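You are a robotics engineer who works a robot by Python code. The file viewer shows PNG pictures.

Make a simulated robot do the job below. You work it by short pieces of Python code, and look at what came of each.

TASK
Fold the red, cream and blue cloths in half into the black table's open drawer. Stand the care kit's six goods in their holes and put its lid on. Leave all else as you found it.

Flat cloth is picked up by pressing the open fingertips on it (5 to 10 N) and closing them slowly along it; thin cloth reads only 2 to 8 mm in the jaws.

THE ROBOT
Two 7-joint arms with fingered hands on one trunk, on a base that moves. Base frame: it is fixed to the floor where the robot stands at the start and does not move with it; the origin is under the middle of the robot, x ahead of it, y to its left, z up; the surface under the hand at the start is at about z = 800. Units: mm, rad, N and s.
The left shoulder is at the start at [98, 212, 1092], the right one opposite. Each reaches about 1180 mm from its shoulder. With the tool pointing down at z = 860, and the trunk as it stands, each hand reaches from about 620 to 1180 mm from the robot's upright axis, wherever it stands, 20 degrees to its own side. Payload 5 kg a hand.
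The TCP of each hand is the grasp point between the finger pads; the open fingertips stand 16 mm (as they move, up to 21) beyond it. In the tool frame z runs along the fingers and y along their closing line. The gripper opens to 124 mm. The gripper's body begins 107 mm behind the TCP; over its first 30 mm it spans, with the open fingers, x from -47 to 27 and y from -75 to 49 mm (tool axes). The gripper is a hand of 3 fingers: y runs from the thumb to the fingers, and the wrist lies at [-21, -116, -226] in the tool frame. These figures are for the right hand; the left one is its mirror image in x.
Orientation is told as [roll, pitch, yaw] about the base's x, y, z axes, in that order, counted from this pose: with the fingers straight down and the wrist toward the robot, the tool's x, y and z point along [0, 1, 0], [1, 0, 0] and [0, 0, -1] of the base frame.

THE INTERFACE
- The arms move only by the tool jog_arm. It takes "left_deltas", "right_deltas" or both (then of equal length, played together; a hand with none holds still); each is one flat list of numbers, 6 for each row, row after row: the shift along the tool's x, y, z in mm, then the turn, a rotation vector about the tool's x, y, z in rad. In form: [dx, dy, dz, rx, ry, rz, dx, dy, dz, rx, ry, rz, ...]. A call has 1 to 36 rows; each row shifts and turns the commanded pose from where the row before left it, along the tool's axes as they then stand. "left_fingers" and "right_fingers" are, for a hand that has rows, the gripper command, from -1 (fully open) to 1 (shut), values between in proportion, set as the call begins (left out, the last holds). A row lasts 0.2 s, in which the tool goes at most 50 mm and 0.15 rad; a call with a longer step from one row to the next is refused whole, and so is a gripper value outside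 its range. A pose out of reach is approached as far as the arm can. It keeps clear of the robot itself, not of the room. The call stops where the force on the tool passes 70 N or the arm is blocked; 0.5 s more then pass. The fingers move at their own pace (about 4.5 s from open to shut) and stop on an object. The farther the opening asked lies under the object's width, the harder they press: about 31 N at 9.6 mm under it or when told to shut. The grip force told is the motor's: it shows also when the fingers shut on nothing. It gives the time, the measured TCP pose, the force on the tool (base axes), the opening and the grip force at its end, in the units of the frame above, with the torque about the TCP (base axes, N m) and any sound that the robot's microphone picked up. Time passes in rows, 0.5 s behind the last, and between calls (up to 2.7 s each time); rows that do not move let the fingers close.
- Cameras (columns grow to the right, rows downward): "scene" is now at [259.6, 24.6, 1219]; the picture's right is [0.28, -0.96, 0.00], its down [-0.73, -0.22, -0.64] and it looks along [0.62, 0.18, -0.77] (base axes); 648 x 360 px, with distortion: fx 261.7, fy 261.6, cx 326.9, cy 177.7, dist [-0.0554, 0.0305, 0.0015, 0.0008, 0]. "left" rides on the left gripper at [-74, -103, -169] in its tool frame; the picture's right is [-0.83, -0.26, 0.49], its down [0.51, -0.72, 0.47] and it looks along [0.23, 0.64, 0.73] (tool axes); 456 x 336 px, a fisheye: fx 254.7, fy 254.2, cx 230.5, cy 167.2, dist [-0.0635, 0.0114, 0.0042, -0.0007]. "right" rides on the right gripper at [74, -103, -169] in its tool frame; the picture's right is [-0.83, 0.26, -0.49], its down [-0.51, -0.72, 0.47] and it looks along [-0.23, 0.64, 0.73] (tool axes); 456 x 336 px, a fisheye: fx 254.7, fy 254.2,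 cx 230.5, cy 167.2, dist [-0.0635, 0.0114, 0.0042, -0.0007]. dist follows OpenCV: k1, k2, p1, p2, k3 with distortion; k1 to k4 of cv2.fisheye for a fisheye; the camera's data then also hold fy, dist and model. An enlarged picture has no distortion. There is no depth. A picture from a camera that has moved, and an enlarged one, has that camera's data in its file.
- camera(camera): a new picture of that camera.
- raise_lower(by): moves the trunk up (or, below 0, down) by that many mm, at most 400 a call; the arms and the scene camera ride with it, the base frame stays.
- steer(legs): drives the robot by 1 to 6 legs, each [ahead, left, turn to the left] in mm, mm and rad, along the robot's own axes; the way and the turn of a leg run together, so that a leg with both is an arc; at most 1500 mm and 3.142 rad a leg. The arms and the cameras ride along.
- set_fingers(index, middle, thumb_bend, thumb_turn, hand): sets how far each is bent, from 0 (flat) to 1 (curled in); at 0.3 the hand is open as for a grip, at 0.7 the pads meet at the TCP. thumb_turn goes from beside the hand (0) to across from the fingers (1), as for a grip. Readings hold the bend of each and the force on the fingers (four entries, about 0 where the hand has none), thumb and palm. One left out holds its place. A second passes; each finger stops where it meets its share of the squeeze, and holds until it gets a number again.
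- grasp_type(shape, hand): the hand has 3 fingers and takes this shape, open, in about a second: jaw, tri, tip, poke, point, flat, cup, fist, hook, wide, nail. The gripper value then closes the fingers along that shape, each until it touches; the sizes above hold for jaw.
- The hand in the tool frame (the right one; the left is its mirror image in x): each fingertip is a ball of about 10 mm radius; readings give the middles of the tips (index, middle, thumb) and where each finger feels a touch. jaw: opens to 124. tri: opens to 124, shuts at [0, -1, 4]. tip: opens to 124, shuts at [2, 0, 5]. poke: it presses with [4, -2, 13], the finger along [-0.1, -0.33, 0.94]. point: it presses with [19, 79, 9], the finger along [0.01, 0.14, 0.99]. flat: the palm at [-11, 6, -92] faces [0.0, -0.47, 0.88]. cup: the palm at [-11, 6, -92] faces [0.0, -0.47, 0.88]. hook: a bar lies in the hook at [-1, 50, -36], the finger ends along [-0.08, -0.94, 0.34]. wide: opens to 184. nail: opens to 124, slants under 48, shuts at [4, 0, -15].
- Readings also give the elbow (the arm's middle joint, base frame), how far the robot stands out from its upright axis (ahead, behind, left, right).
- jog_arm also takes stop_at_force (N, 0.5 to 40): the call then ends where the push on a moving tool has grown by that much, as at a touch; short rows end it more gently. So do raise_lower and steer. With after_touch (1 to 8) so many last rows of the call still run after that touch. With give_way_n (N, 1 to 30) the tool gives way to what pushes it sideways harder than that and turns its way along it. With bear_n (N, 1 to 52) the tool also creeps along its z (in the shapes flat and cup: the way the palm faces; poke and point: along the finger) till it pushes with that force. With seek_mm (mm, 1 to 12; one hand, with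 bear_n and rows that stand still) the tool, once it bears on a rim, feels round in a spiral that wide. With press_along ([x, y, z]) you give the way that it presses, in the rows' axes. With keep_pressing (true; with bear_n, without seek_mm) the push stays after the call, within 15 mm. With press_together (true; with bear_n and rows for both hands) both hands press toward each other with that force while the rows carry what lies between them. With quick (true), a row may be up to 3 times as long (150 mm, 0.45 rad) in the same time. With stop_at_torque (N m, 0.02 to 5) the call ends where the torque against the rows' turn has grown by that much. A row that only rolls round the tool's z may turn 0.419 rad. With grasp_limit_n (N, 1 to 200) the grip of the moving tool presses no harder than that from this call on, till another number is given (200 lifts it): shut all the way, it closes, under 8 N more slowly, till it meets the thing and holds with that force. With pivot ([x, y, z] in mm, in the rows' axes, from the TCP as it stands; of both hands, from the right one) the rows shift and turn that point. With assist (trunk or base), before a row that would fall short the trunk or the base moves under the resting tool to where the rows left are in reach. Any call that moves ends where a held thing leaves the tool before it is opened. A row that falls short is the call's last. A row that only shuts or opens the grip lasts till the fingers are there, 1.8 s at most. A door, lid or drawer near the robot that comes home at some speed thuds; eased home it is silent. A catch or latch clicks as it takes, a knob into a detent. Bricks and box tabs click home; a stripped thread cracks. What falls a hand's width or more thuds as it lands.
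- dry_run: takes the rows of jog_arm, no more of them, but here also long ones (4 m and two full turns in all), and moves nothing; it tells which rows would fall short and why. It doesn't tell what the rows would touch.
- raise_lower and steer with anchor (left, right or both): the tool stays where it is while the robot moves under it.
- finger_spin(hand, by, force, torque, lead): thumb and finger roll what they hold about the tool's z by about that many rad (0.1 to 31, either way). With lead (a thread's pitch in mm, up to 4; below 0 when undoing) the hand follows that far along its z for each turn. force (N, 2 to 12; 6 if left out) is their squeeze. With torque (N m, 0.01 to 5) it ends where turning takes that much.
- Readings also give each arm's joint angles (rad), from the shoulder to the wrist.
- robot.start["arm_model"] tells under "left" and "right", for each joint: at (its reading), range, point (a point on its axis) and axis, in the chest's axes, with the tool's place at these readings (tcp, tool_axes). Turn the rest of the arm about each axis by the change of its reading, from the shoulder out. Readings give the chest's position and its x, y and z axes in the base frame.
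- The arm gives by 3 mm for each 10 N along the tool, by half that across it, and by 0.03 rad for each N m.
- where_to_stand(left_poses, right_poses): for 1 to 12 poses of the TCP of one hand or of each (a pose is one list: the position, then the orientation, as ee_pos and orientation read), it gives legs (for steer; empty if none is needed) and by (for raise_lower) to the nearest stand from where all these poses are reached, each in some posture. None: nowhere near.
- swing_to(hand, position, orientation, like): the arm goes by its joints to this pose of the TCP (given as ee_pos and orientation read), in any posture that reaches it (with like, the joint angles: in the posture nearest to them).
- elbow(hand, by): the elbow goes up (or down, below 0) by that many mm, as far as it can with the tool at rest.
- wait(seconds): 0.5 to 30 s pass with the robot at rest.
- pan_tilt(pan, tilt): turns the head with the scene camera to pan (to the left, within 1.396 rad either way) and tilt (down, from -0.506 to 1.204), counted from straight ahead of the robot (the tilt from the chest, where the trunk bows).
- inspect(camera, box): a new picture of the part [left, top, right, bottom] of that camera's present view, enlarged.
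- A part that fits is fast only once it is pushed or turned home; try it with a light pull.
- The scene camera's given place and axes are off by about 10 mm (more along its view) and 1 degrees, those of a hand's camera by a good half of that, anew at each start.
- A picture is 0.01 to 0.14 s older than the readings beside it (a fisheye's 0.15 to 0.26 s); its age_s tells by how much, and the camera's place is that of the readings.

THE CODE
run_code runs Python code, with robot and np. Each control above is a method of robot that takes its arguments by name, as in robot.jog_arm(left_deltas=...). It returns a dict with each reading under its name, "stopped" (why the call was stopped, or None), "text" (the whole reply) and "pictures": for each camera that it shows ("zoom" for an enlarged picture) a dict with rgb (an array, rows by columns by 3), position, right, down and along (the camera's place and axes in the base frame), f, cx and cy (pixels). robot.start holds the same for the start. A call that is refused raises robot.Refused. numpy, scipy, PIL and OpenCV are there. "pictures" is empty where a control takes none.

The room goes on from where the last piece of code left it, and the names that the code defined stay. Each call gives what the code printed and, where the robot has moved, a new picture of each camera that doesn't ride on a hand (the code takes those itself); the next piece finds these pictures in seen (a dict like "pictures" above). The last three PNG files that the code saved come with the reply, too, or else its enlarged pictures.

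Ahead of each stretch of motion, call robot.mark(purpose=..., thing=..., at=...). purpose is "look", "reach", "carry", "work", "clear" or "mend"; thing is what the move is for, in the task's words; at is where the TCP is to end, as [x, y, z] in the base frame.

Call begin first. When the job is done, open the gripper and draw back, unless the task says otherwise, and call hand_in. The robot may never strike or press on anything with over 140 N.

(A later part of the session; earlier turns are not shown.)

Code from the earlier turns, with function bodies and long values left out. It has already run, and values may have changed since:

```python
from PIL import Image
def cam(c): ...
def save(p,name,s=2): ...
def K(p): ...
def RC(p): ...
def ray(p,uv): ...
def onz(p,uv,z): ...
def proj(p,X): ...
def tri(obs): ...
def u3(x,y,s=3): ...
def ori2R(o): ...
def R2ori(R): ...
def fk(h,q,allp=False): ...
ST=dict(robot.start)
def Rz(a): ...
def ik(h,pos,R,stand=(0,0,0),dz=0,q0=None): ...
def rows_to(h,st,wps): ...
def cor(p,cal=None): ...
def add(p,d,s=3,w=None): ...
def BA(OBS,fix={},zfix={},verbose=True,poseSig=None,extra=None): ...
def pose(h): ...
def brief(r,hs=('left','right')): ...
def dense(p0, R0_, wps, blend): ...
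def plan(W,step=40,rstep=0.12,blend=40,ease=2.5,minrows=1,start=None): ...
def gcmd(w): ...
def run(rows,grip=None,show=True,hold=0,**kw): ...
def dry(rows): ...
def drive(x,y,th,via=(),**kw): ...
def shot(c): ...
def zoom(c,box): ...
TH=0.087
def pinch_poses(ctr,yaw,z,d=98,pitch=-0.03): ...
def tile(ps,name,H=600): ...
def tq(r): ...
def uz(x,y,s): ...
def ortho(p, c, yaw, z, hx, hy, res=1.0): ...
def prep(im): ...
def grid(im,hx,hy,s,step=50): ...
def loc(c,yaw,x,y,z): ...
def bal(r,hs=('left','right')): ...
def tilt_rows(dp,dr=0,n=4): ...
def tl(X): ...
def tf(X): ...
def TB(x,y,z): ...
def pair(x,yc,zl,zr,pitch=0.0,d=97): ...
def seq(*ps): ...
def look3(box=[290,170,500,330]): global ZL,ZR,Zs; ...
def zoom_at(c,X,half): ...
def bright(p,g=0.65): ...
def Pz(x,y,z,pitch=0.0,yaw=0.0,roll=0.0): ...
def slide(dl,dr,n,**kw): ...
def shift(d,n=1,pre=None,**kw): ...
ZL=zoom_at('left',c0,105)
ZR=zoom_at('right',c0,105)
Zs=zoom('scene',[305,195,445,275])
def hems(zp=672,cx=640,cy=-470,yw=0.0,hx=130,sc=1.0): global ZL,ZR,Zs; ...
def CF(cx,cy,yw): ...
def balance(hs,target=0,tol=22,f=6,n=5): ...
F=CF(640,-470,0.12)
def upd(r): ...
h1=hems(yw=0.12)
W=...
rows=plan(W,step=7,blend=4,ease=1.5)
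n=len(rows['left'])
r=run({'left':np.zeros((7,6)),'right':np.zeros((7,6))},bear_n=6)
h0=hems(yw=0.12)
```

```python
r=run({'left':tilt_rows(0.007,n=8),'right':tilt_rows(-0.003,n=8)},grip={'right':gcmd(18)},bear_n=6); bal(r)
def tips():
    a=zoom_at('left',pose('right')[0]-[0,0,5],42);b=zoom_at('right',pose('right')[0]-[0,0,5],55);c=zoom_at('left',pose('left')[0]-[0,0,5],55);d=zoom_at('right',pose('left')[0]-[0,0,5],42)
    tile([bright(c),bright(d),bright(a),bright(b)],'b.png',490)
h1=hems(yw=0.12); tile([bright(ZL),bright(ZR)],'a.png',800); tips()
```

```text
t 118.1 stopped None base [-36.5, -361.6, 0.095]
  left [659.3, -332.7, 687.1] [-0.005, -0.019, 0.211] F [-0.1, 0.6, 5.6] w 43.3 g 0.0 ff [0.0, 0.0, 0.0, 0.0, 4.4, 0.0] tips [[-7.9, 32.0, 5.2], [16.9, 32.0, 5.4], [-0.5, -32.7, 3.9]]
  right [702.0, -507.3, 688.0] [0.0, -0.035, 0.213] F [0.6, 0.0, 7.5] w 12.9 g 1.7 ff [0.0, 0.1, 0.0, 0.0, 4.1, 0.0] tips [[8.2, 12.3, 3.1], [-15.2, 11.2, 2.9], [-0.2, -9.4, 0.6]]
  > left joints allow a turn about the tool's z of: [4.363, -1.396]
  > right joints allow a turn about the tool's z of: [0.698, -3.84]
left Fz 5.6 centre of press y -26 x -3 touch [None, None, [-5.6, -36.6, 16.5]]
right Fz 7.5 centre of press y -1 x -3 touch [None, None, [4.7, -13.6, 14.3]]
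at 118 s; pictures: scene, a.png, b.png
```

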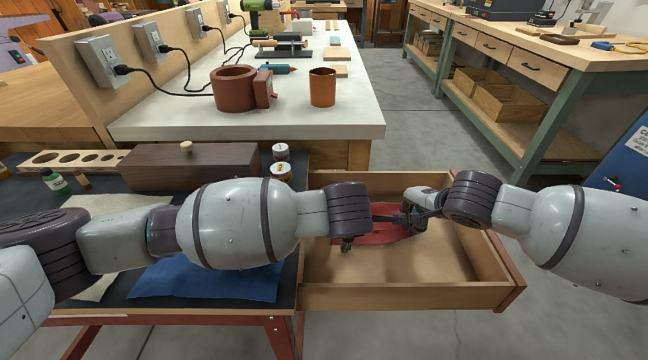

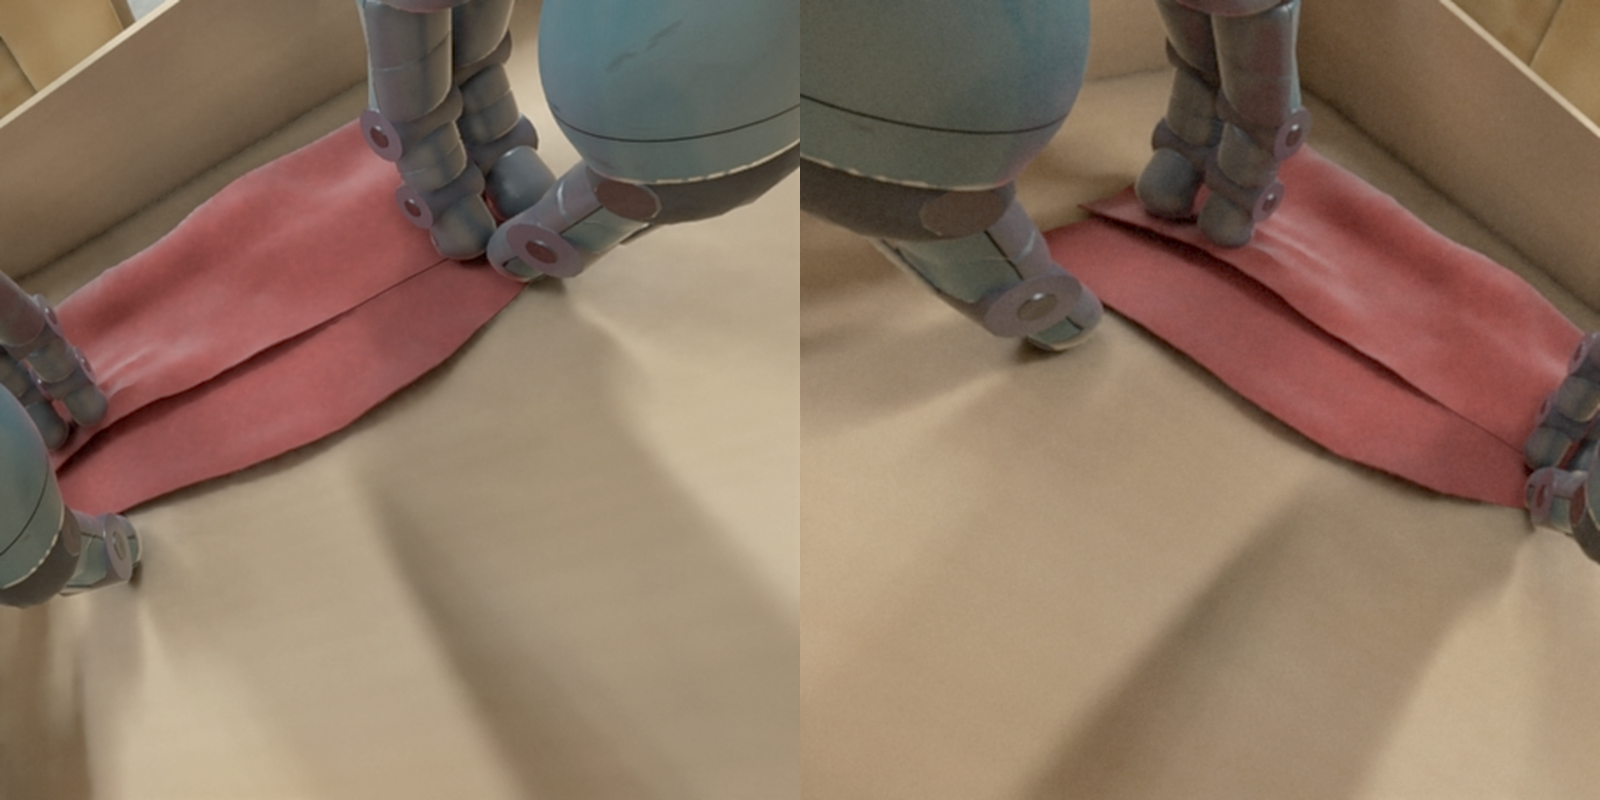

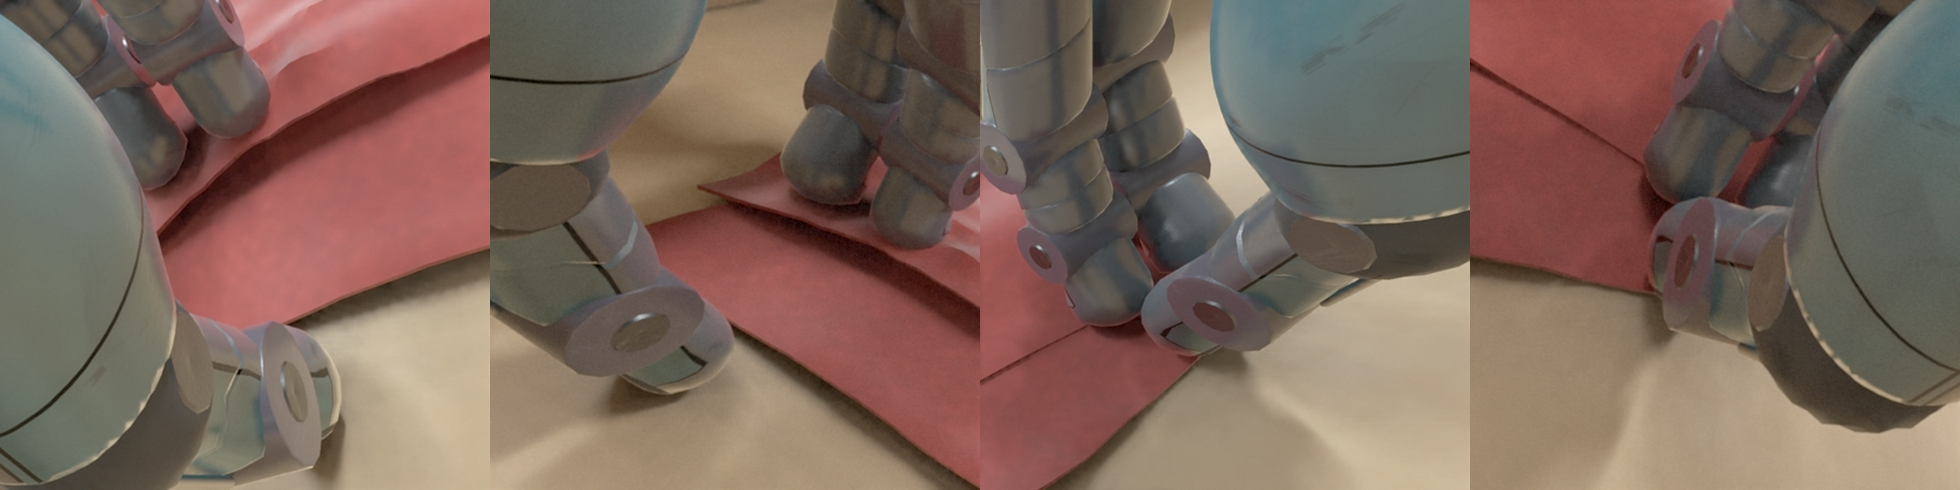

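```python
Image.fromarray(np.vstack([h0,h1])).save('h.png')
a=zoom('scene',[370,195,440,255]); save({'rgb':bright(a)},'z.png',2)
```

```text
at 118 s; pictures: h.png, z.png
```

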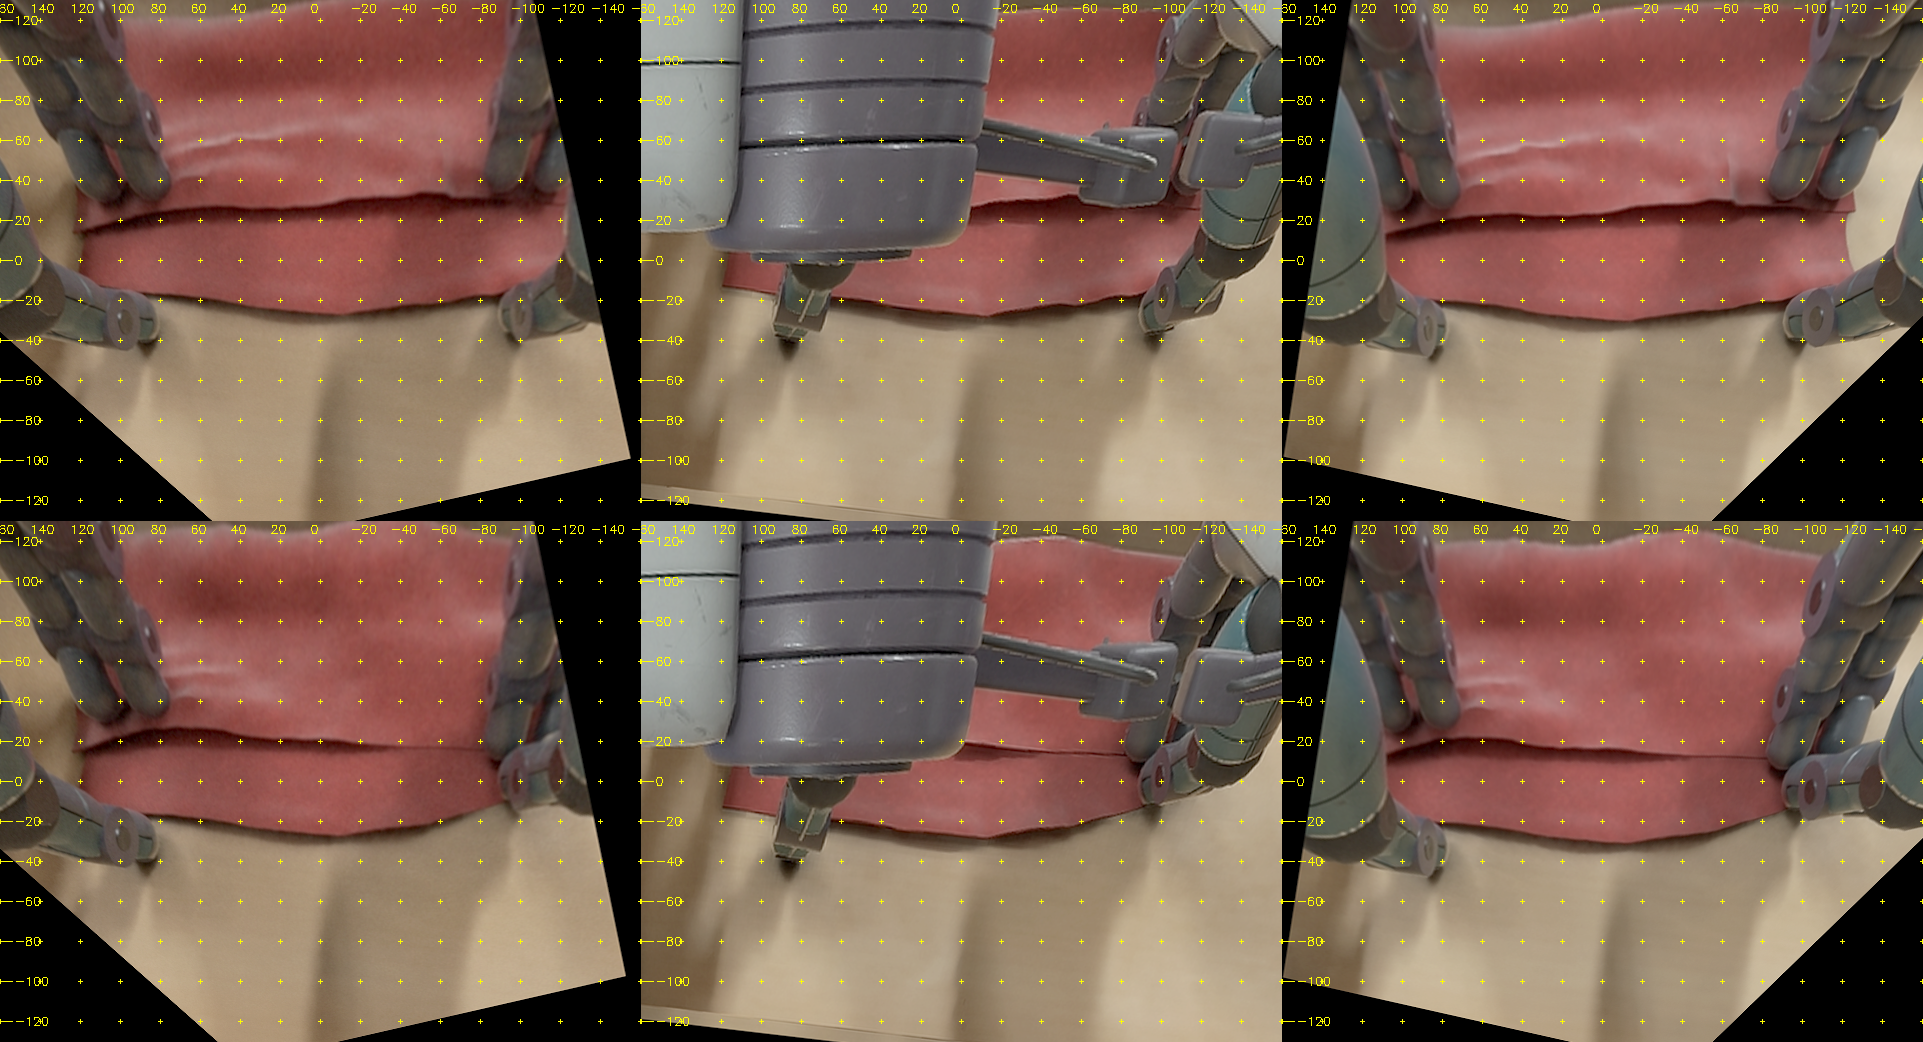

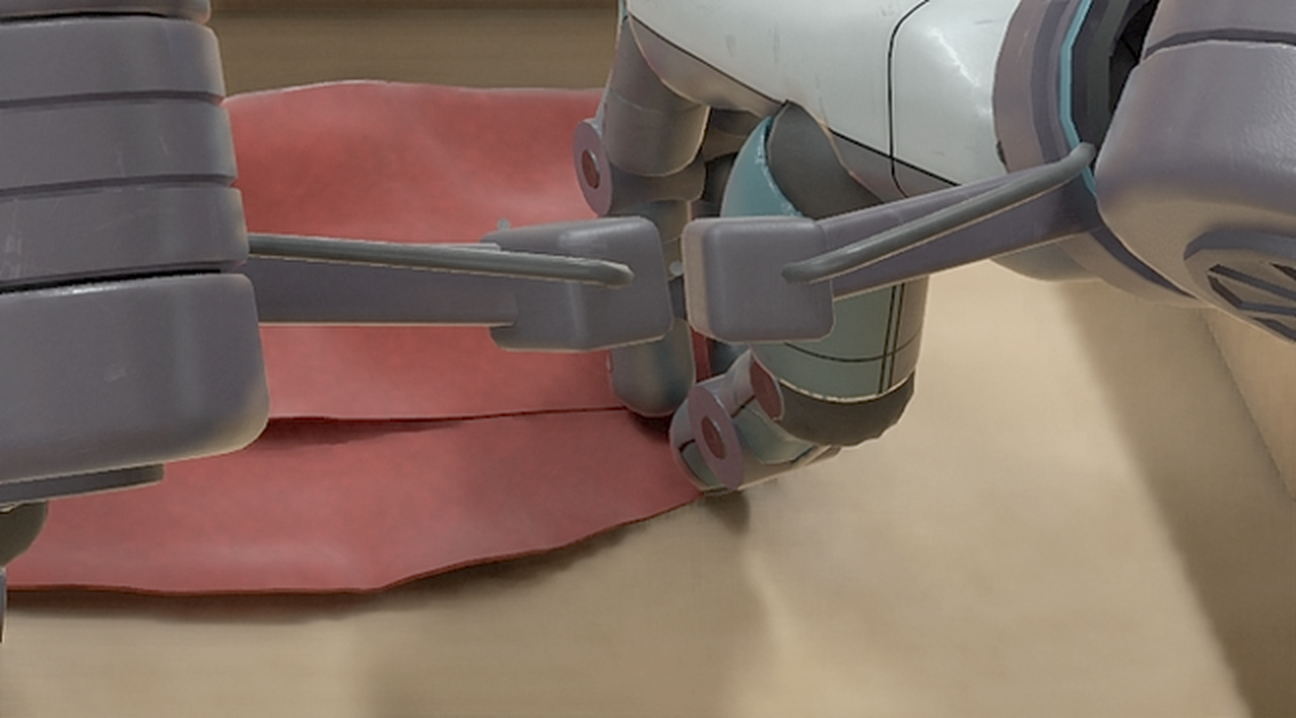

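```python
r=run({'left':tilt_rows(0.0,n=8)},grip={'left':gcmd(18)},bear_n=6); bal(r,('left',))
h1=hems(yw=0.12); tile([bright(ZL),bright(ZR)],'a.png',800); Image.fromarray(h1).save('h.png'); tips()
```

```text
t 121.1 stopped None base [-36.5, -361.6, 0.095]
  left [660.1, -333.2, 686.1] [-0.003, -0.026, 0.211] F [0.8, 0.0, 6.0] w 8.5 g 0.3 ff [0.0, 0.0, 0.1, 0.1, 1.2, 0.1] tips [[-8.6, 12.0, 4.2], [16.4, 12.7, 3.0], [0.0, -13.0, 3.2]]
  > left joints allow a turn about the tool's z of: [4.363, -1.396]
left Fz 6.0 centre of press y -4 x 8 touch [None, None, [-5.3, -16.5, 16.1]]
at 121 s; pictures: scene, a.png, h.png, b.png
```

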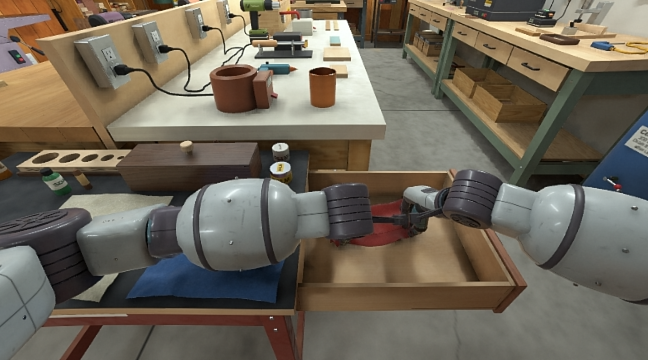

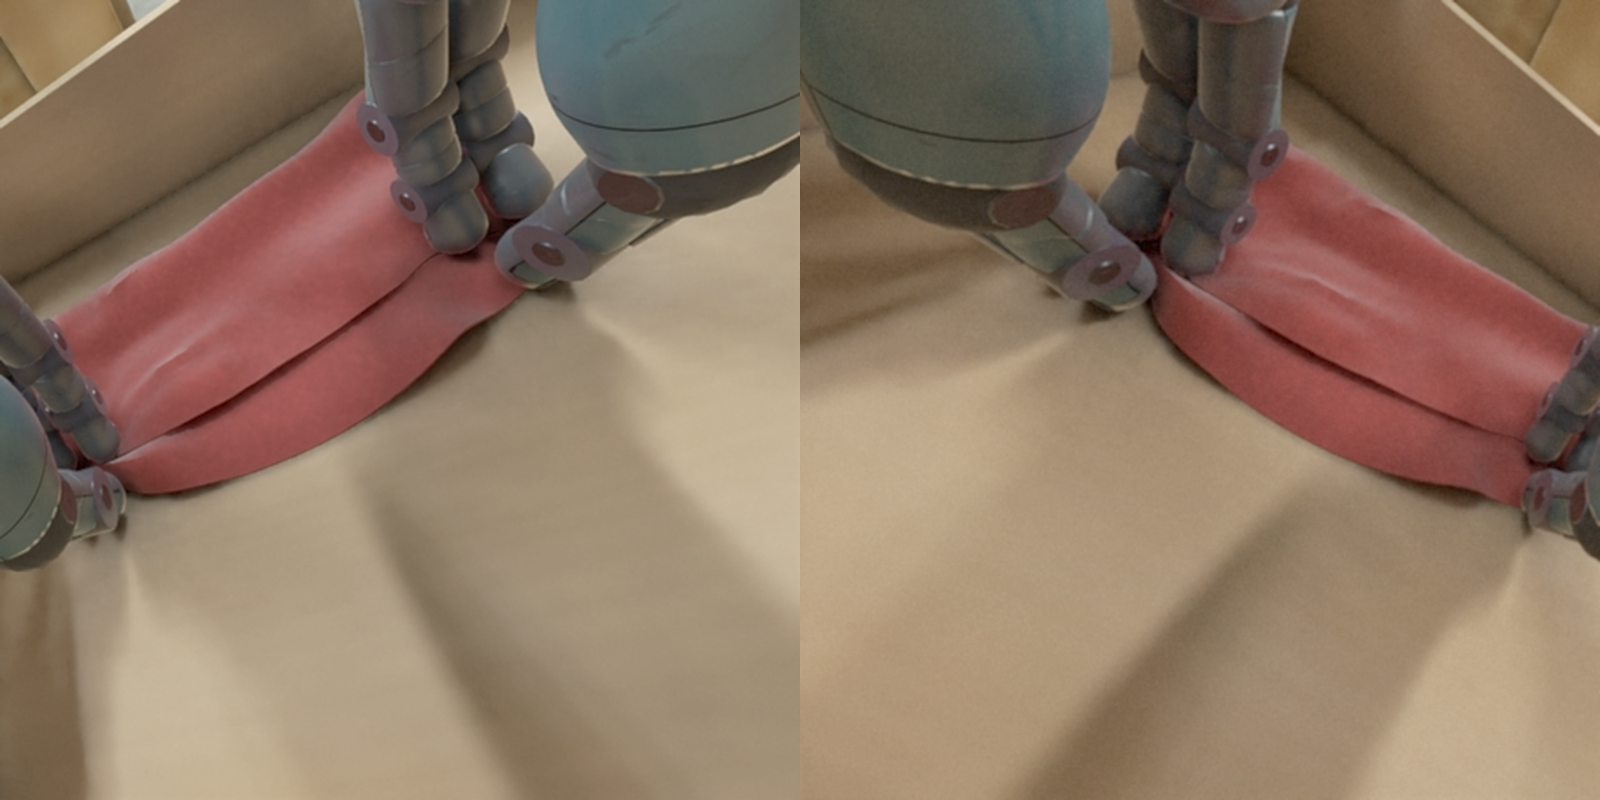

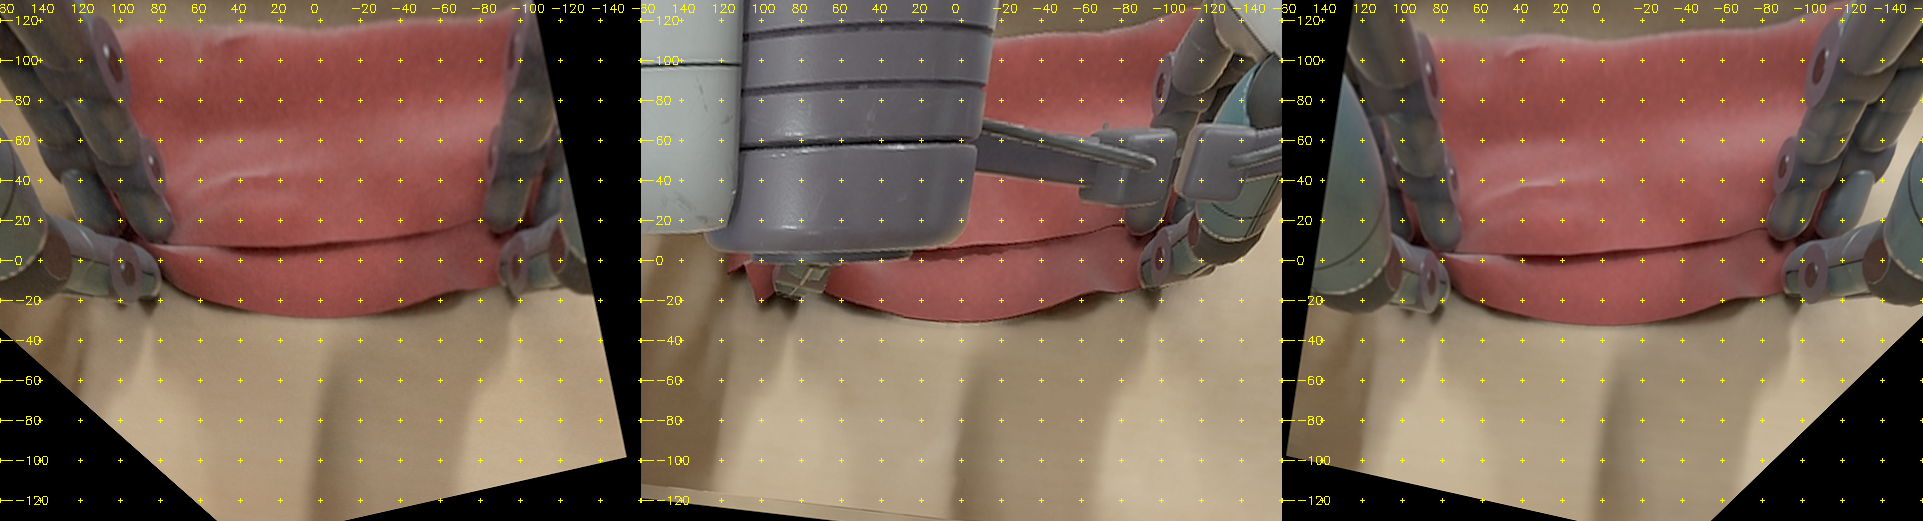

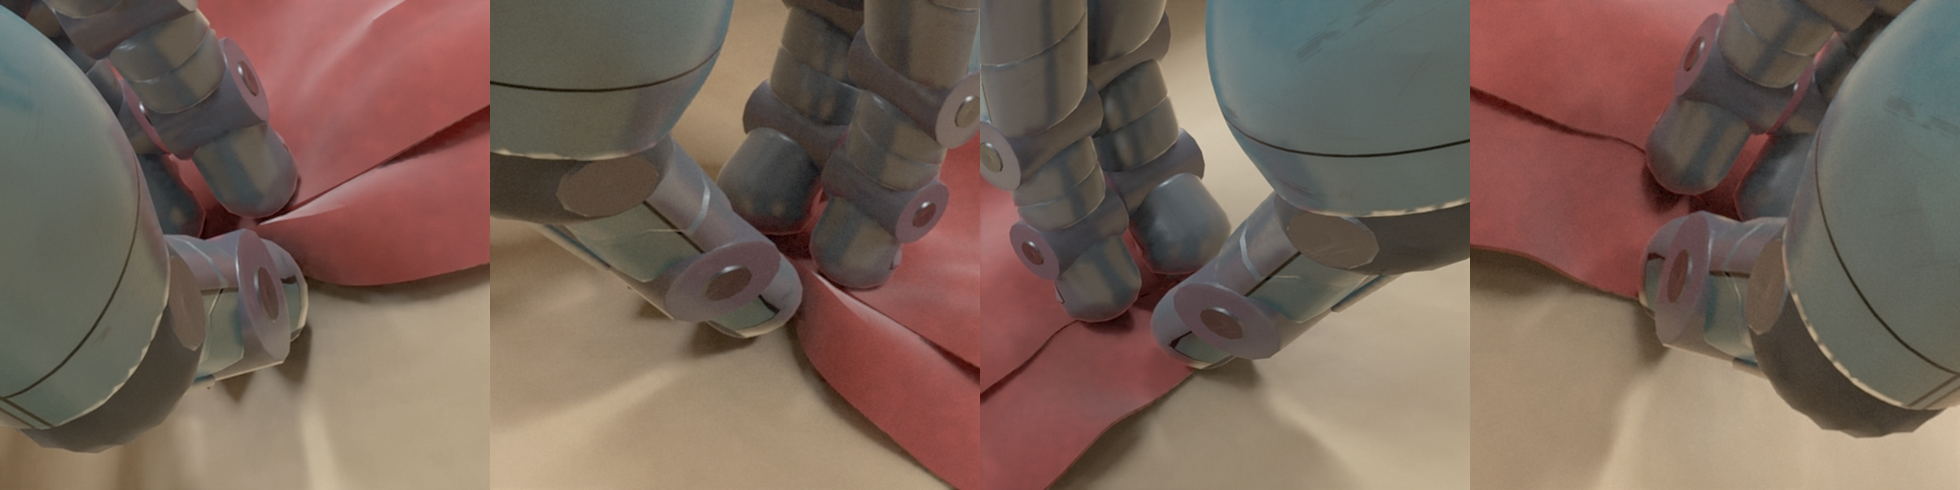

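```python
robot.mark(purpose="clear",thing="red cloth",at=[float(x) for x in F(20,90,770)[0]])
W={'left':[(pose('left')[0]+[0,0,20],pose('left')[1]),F(25,92,770)],'right':[(pose('right')[0]+[0,0,20],pose('right')[1]),F(25,-100,770)]}
r=run(plan(W,step=[10,18],blend=8,ease=2),grip={'left':gcmd(50),'right':gcmd(50)})
h1=hems(yw=0.12,cx=680); tile([bright(ZL),bright(ZR)],'a.png',800); Image.fromarray(h1).save('h.png'); save({'rgb':bright(Zs)},'z.png',2)
```

```text
t 123.2 stopped None base [-36.5, -361.6, 0.095]
  left [684.4, -317.1, 766.4] [0.0, 0.004, 0.204] F [0.4, 0.1, 0.1] w 49.2 g 0.0 ff [0.0, 0.0, 0.0, 0.0, 0.0, 0.0] tips [[-8.5, 35.2, 4.7], [15.8, 34.6, 4.8], [-0.9, -36.2, 2.9]]
  right [724.1, -506.6, 764.8] [0.005, 0.009, 0.204] F [-0.1, 0.0, -0.3] w 50.0 g 0.1 ff [0.0, 0.1, 0.1, 0.0, 0.1, 0.0] tips [[8.3, 33.6, 4.9], [-15.0, 34.9, 5.6], [0.2, -35.3, 2.3]]
  > left joints allow a turn about the tool's z of: [4.363, -1.571]
  > right joints allow a turn about the tool's z of: [2.094, -3.665]
at 123 s; pictures: scene, a.png, h.png, z.png
```

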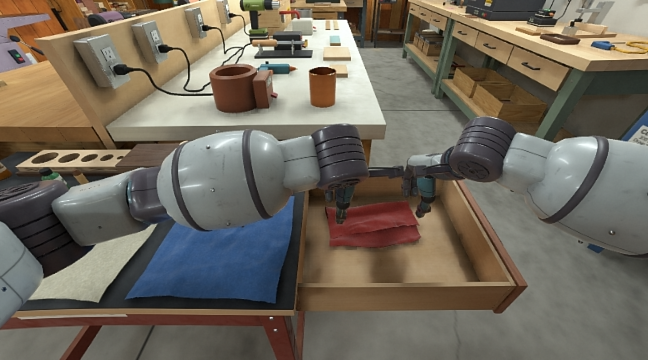

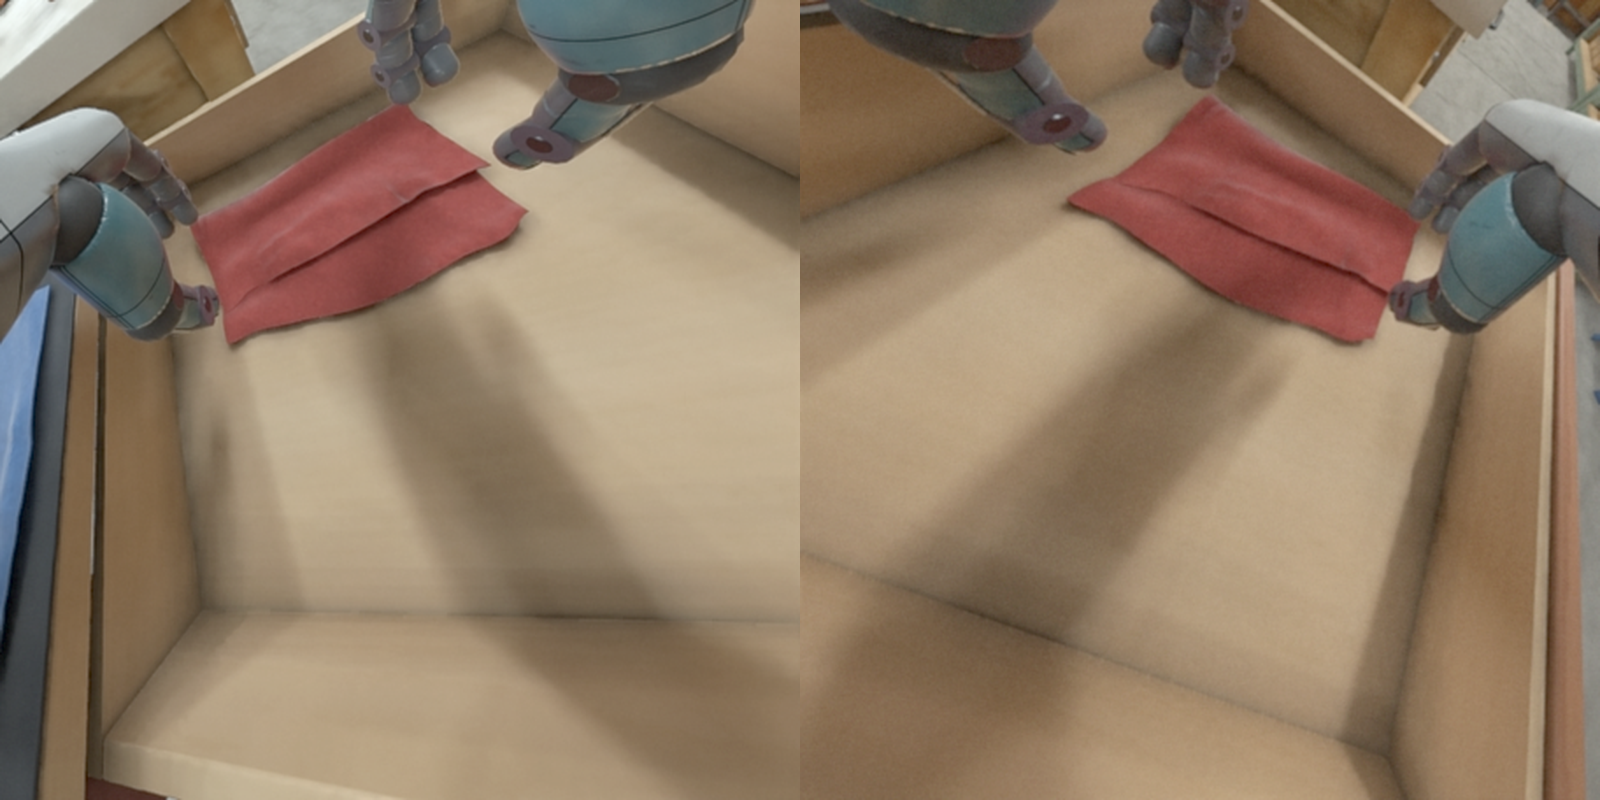

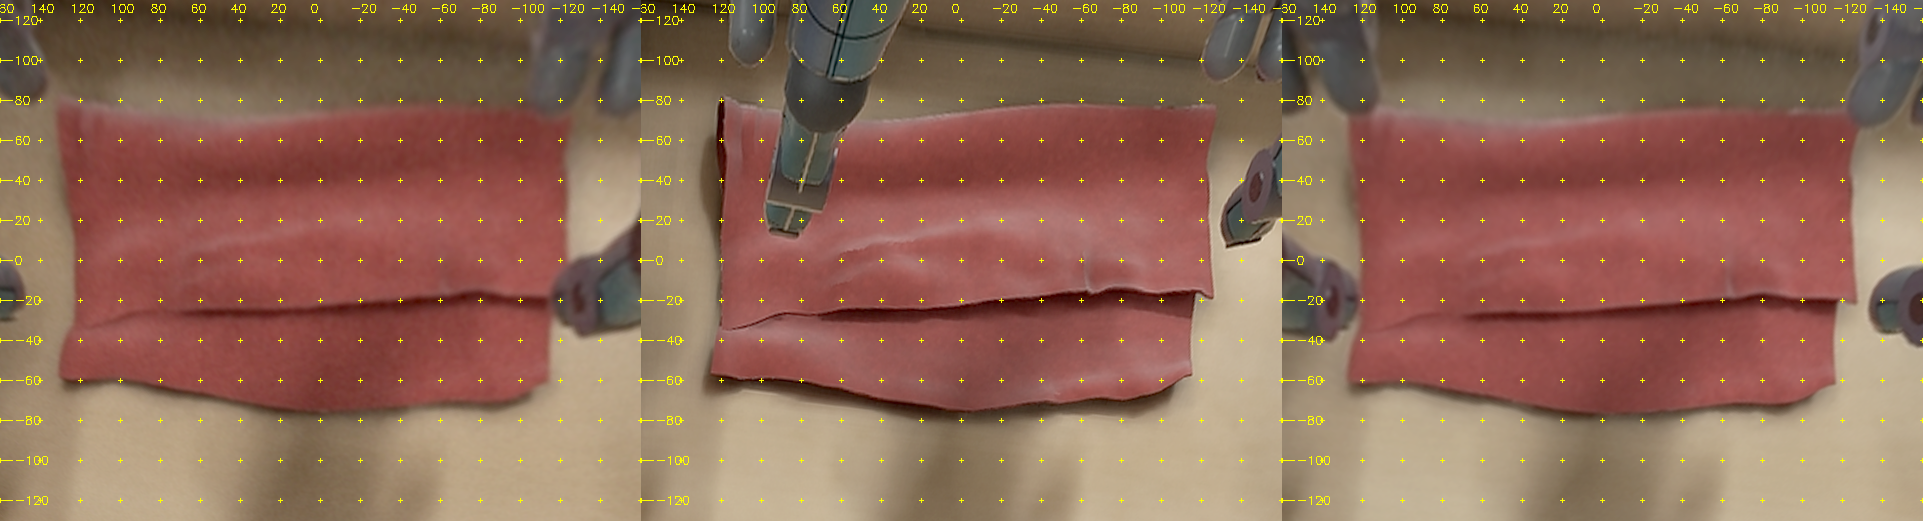

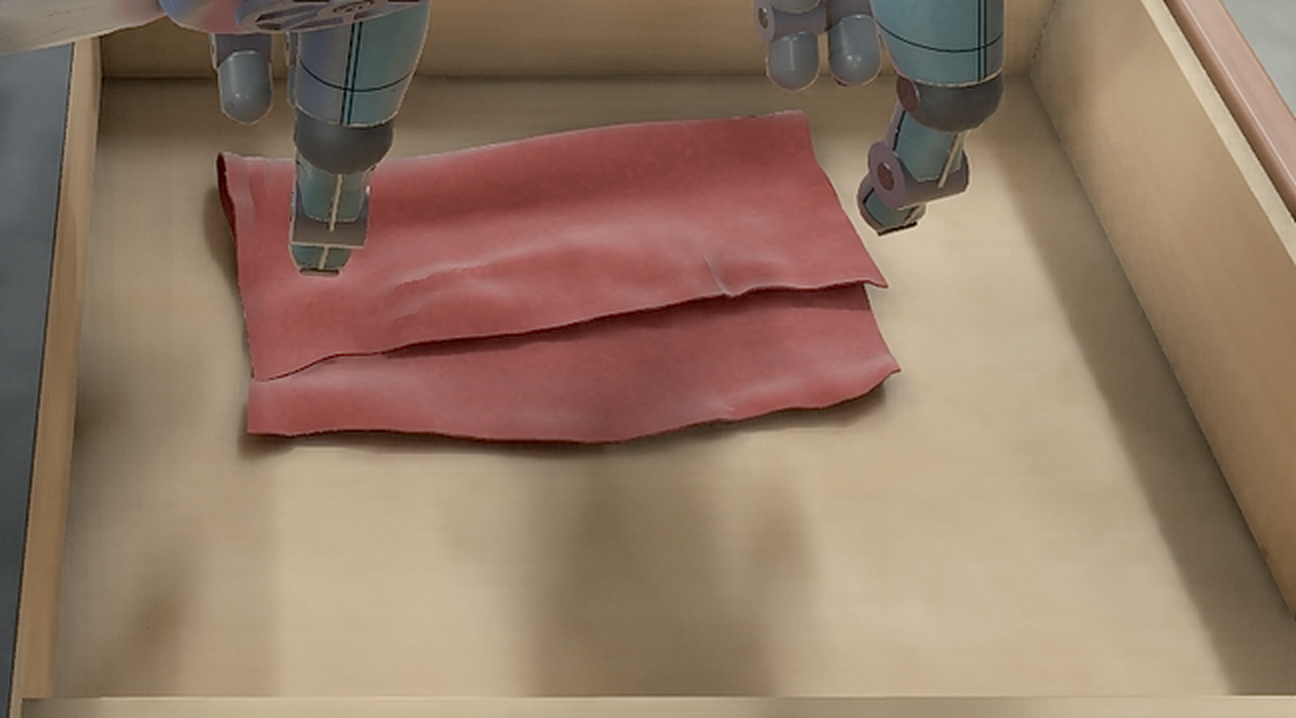

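```python
robot.mark(purpose="mend",thing="red cloth",at=[float(x) for x in TB(625,-380,688)])
r=run(plan({'left':[F(25,90,694,-0.005)],'right':[F(27,-100,697,-0.01)]},step=16,ease=2),show=False)
r=run({'left':np.zeros((6,6)),'right':np.zeros((6,6))},bear_n=4,show=False); bal(r)
pl,pr=tf(pose('left')[0]),tf(pose('right')[0]); print(pl,pr)
W={'left':[Pz(622,-377,pl[2],R2ori(pose('left')[1])[1])],'right':[Pz(622,-567,pr[2],R2ori(pose('right')[1])[1])]}
r=run(plan(W,step=8,ease=1.5),bear_n=4)
h1=hems(yw=0.0,cx=640); Image.fromarray(h1).save('h.png')
```

```text
left Fz 3.4 centre of press y 16 x 28 touch None
right Fz 4.2 centre of press y 26 x -9 touch None
[ 653.71 -377.03  686.8 ] [ 678.91 -565.73  690.2 ]
t 128.8 stopped None base [-36.5, -361.6, 0.095]
  left [653.2, -322.8, 687.0] [-0.005, -0.011, 0.091] F [1.4, 0.6, 4.7] w 50.0 g 0.1 ff [0.0, 0.0, 0.0, 0.1, 0.0, 0.0] tips [[-8.5, 35.2, 4.7], [15.8, 34.6, 4.8], [-0.9, -36.2, 2.9]]
  right [669.0, -510.2, 690.7] [0.0, -0.017, 0.093] F [1.4, 0.3, 5.2] w 47.7 g 0.0 ff [0.1, 0.0, 0.0, 0.0, 0.2, 0.0] tips [[8.3, 33.6, 4.9], [-15.3, 34.8, 5.2], [0.2, -36.8, 3.7]]
  > left joints allow a turn about the tool's z of: [4.189, -1.571]
  > right joints allow a turn about the tool's z of: [0.873, -4.014]
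at 129 s; pictures: scene, h.png
```

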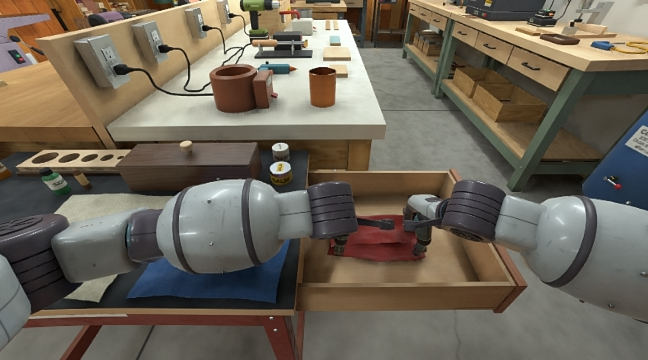

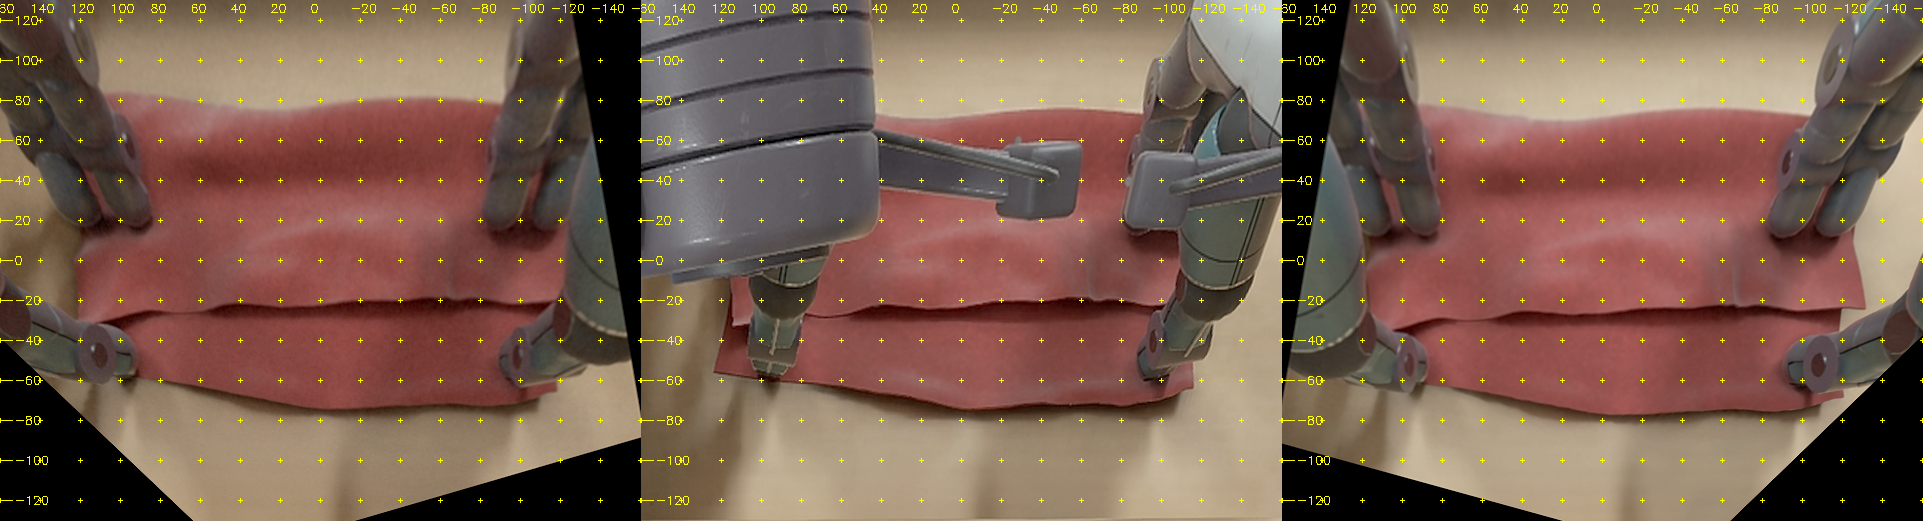

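```python
F=CF(640,-470,0.0)
robot.mark(purpose="mend",thing="red cloth",at=[float(x) for x in F(21,80,689)[0]])
r=run(plan({h:[(pose(h)[0]+[0,0,14],pose(h)[1])] for h in ('left','right')},step=10,ease=1),show=False)
W={'left':[F(0,86,728,-0.06),F(21,80,728,-0.09),F(21,80,696,-0.09)],'right':[F(0,-99,731,-0.06),F(16,-100,731,-0.09),F(16,-100,699,-0.09)]}
r=run(plan(W,step=[9,3,8],blend=6,ease=1.5),grip={'left':-1,'right':-1},show=False)
r=run({'left':np.zeros((7,6)),'right':np.zeros((7,6))},bear_n=4); bal(r)
h0=hems(yw=0.0,cx=640); Image.fromarray(h0).save('h.png'); tile([bright(ZL),bright(ZR)],'a.png',800)
```

```text
t 135.3 stopped None base [-36.5, -361.6, 0.095]
  left [692.8, -331.7, 688.8] [0.0, -0.081, 0.085] F [1.2, 0.0, 3.4] w 121.0 g 0.1 ff [0.0, 0.1, 0.0, 0.0, 0.1, 0.1] tips [[-8.7, 69.1, 5.6], [16.2, 71.2, 4.7], [-0.9, -72.8, 2.4]]
  right [704.4, -510.8, 692.9] [0.002, -0.084, 0.084] F [0.7, 0.5, 3.6] w 121.0 g 0.1 ff [0.0, 0.0, 0.0, 0.0, 0.0, 0.0] tips [[9.3, 69.3, 5.2], [-16.8, 72.4, 4.4], [0.4, -73.1, 1.5]]
  > left joints allow a turn about the tool's z of: [4.189, -1.571]
  > right joints allow a turn about the tool's z of: [0.698, -4.014]
left Fz 3.4 centre of press y -92 x -1 touch None
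right Fz 3.6 centre of press y -68 x -9 touch None
at 135 s; pictures: scene, h.png, a.png
```

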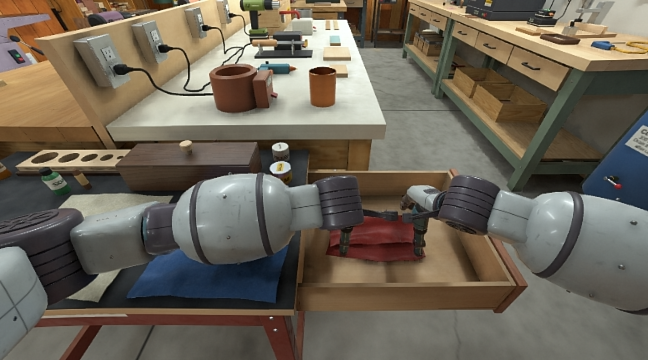

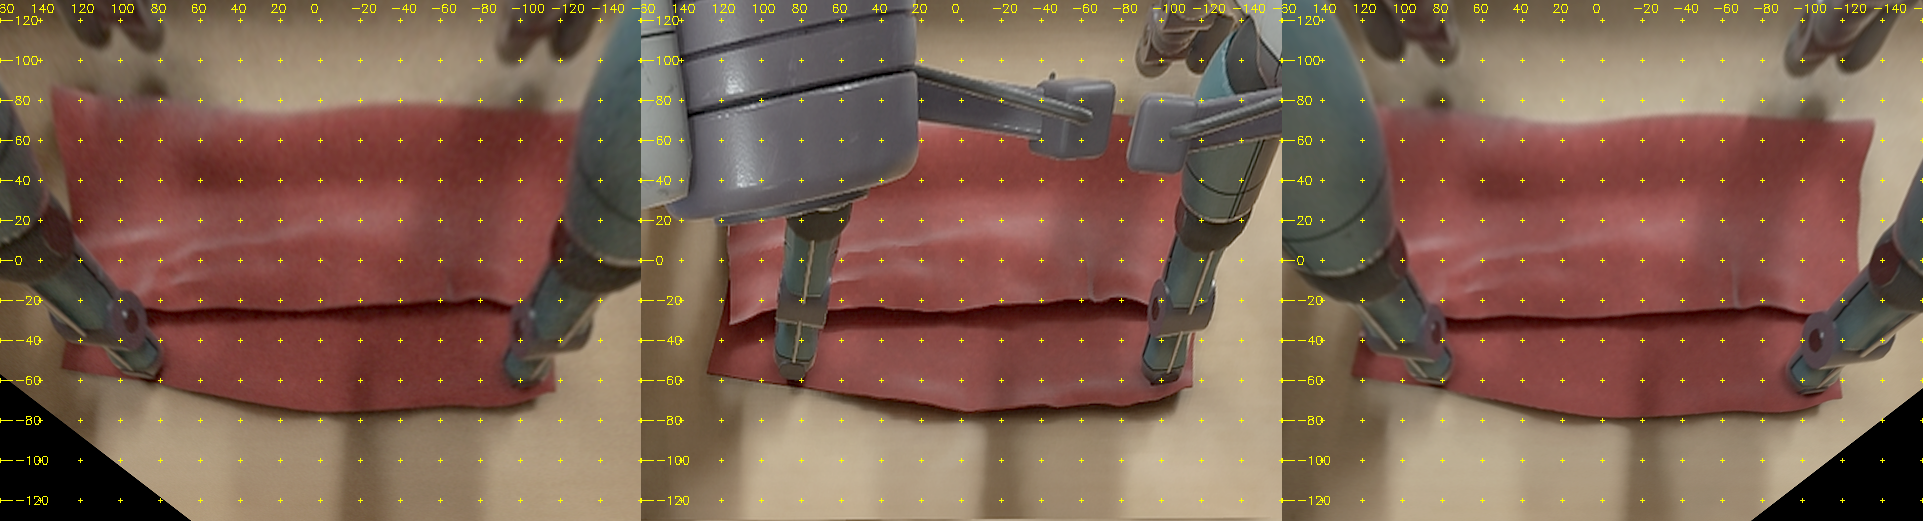

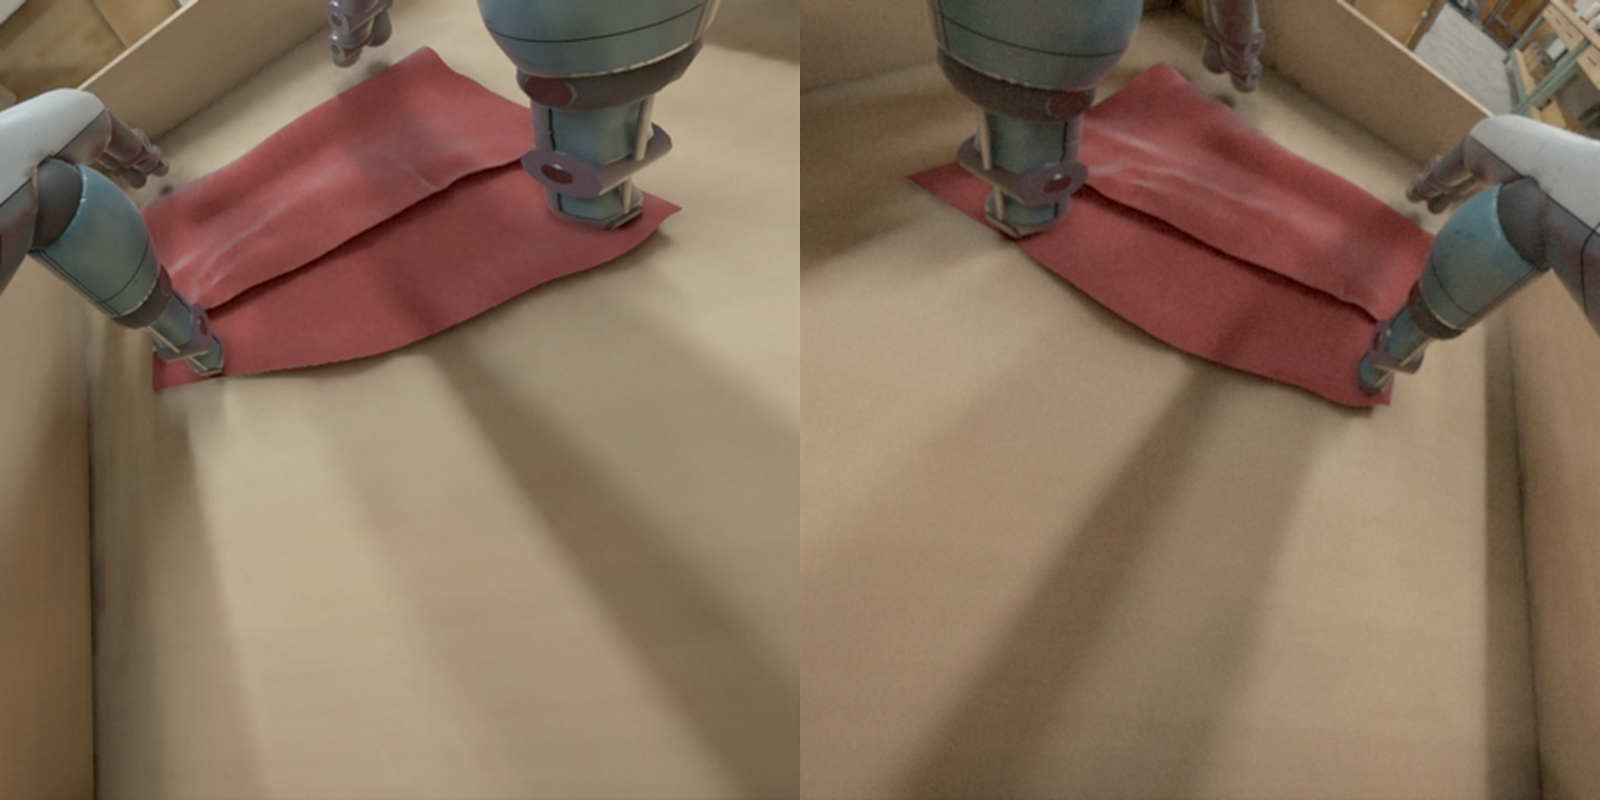

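```python
robot.mark(purpose="mend",thing="red cloth",at=[float(x) for x in pose('right')[0]])
r=upd(robot.set_fingers(index=0.46,middle=0.46,hand='right'))
r=upd(robot.set_fingers(index=0.46,middle=0.46,hand='left')); brief(r)
h1=hems(yw=0.0,cx=640); Image.fromarray(np.vstack([h0,h1])).save('h.png'); tile([bright(ZL),bright(ZR)],'a.png',800)
```

```text
t 137.9 stopped None base [-36.5, -361.6, 0.095]
  left [692.5, -331.6, 688.6] [0.0, -0.08, 0.085] F [0.1, 0.4, 3.1] w 115.1 g 0.0 ff [0.0, 0.0, 0.1, 0.0, 0.1, 0.0] tips [[-7.3, 55.9, 5.4], [15.5, 47.0, 4.7], [-0.9, -72.8, 2.4]]
  right [703.9, -510.7, 692.6] [0.002, -0.084, 0.084] F [-0.8, 0.3, 3.0] w 105.8 g 0.0 ff [0.0, 0.0, 0.0, 0.0, 0.0, 0.0] tips [[9.4, 47.1, 4.3], [-16.4, 46.9, 5.4], [0.4, -74.7, 2.1]]
at 138 s; pictures: scene, h.png, a.png
```

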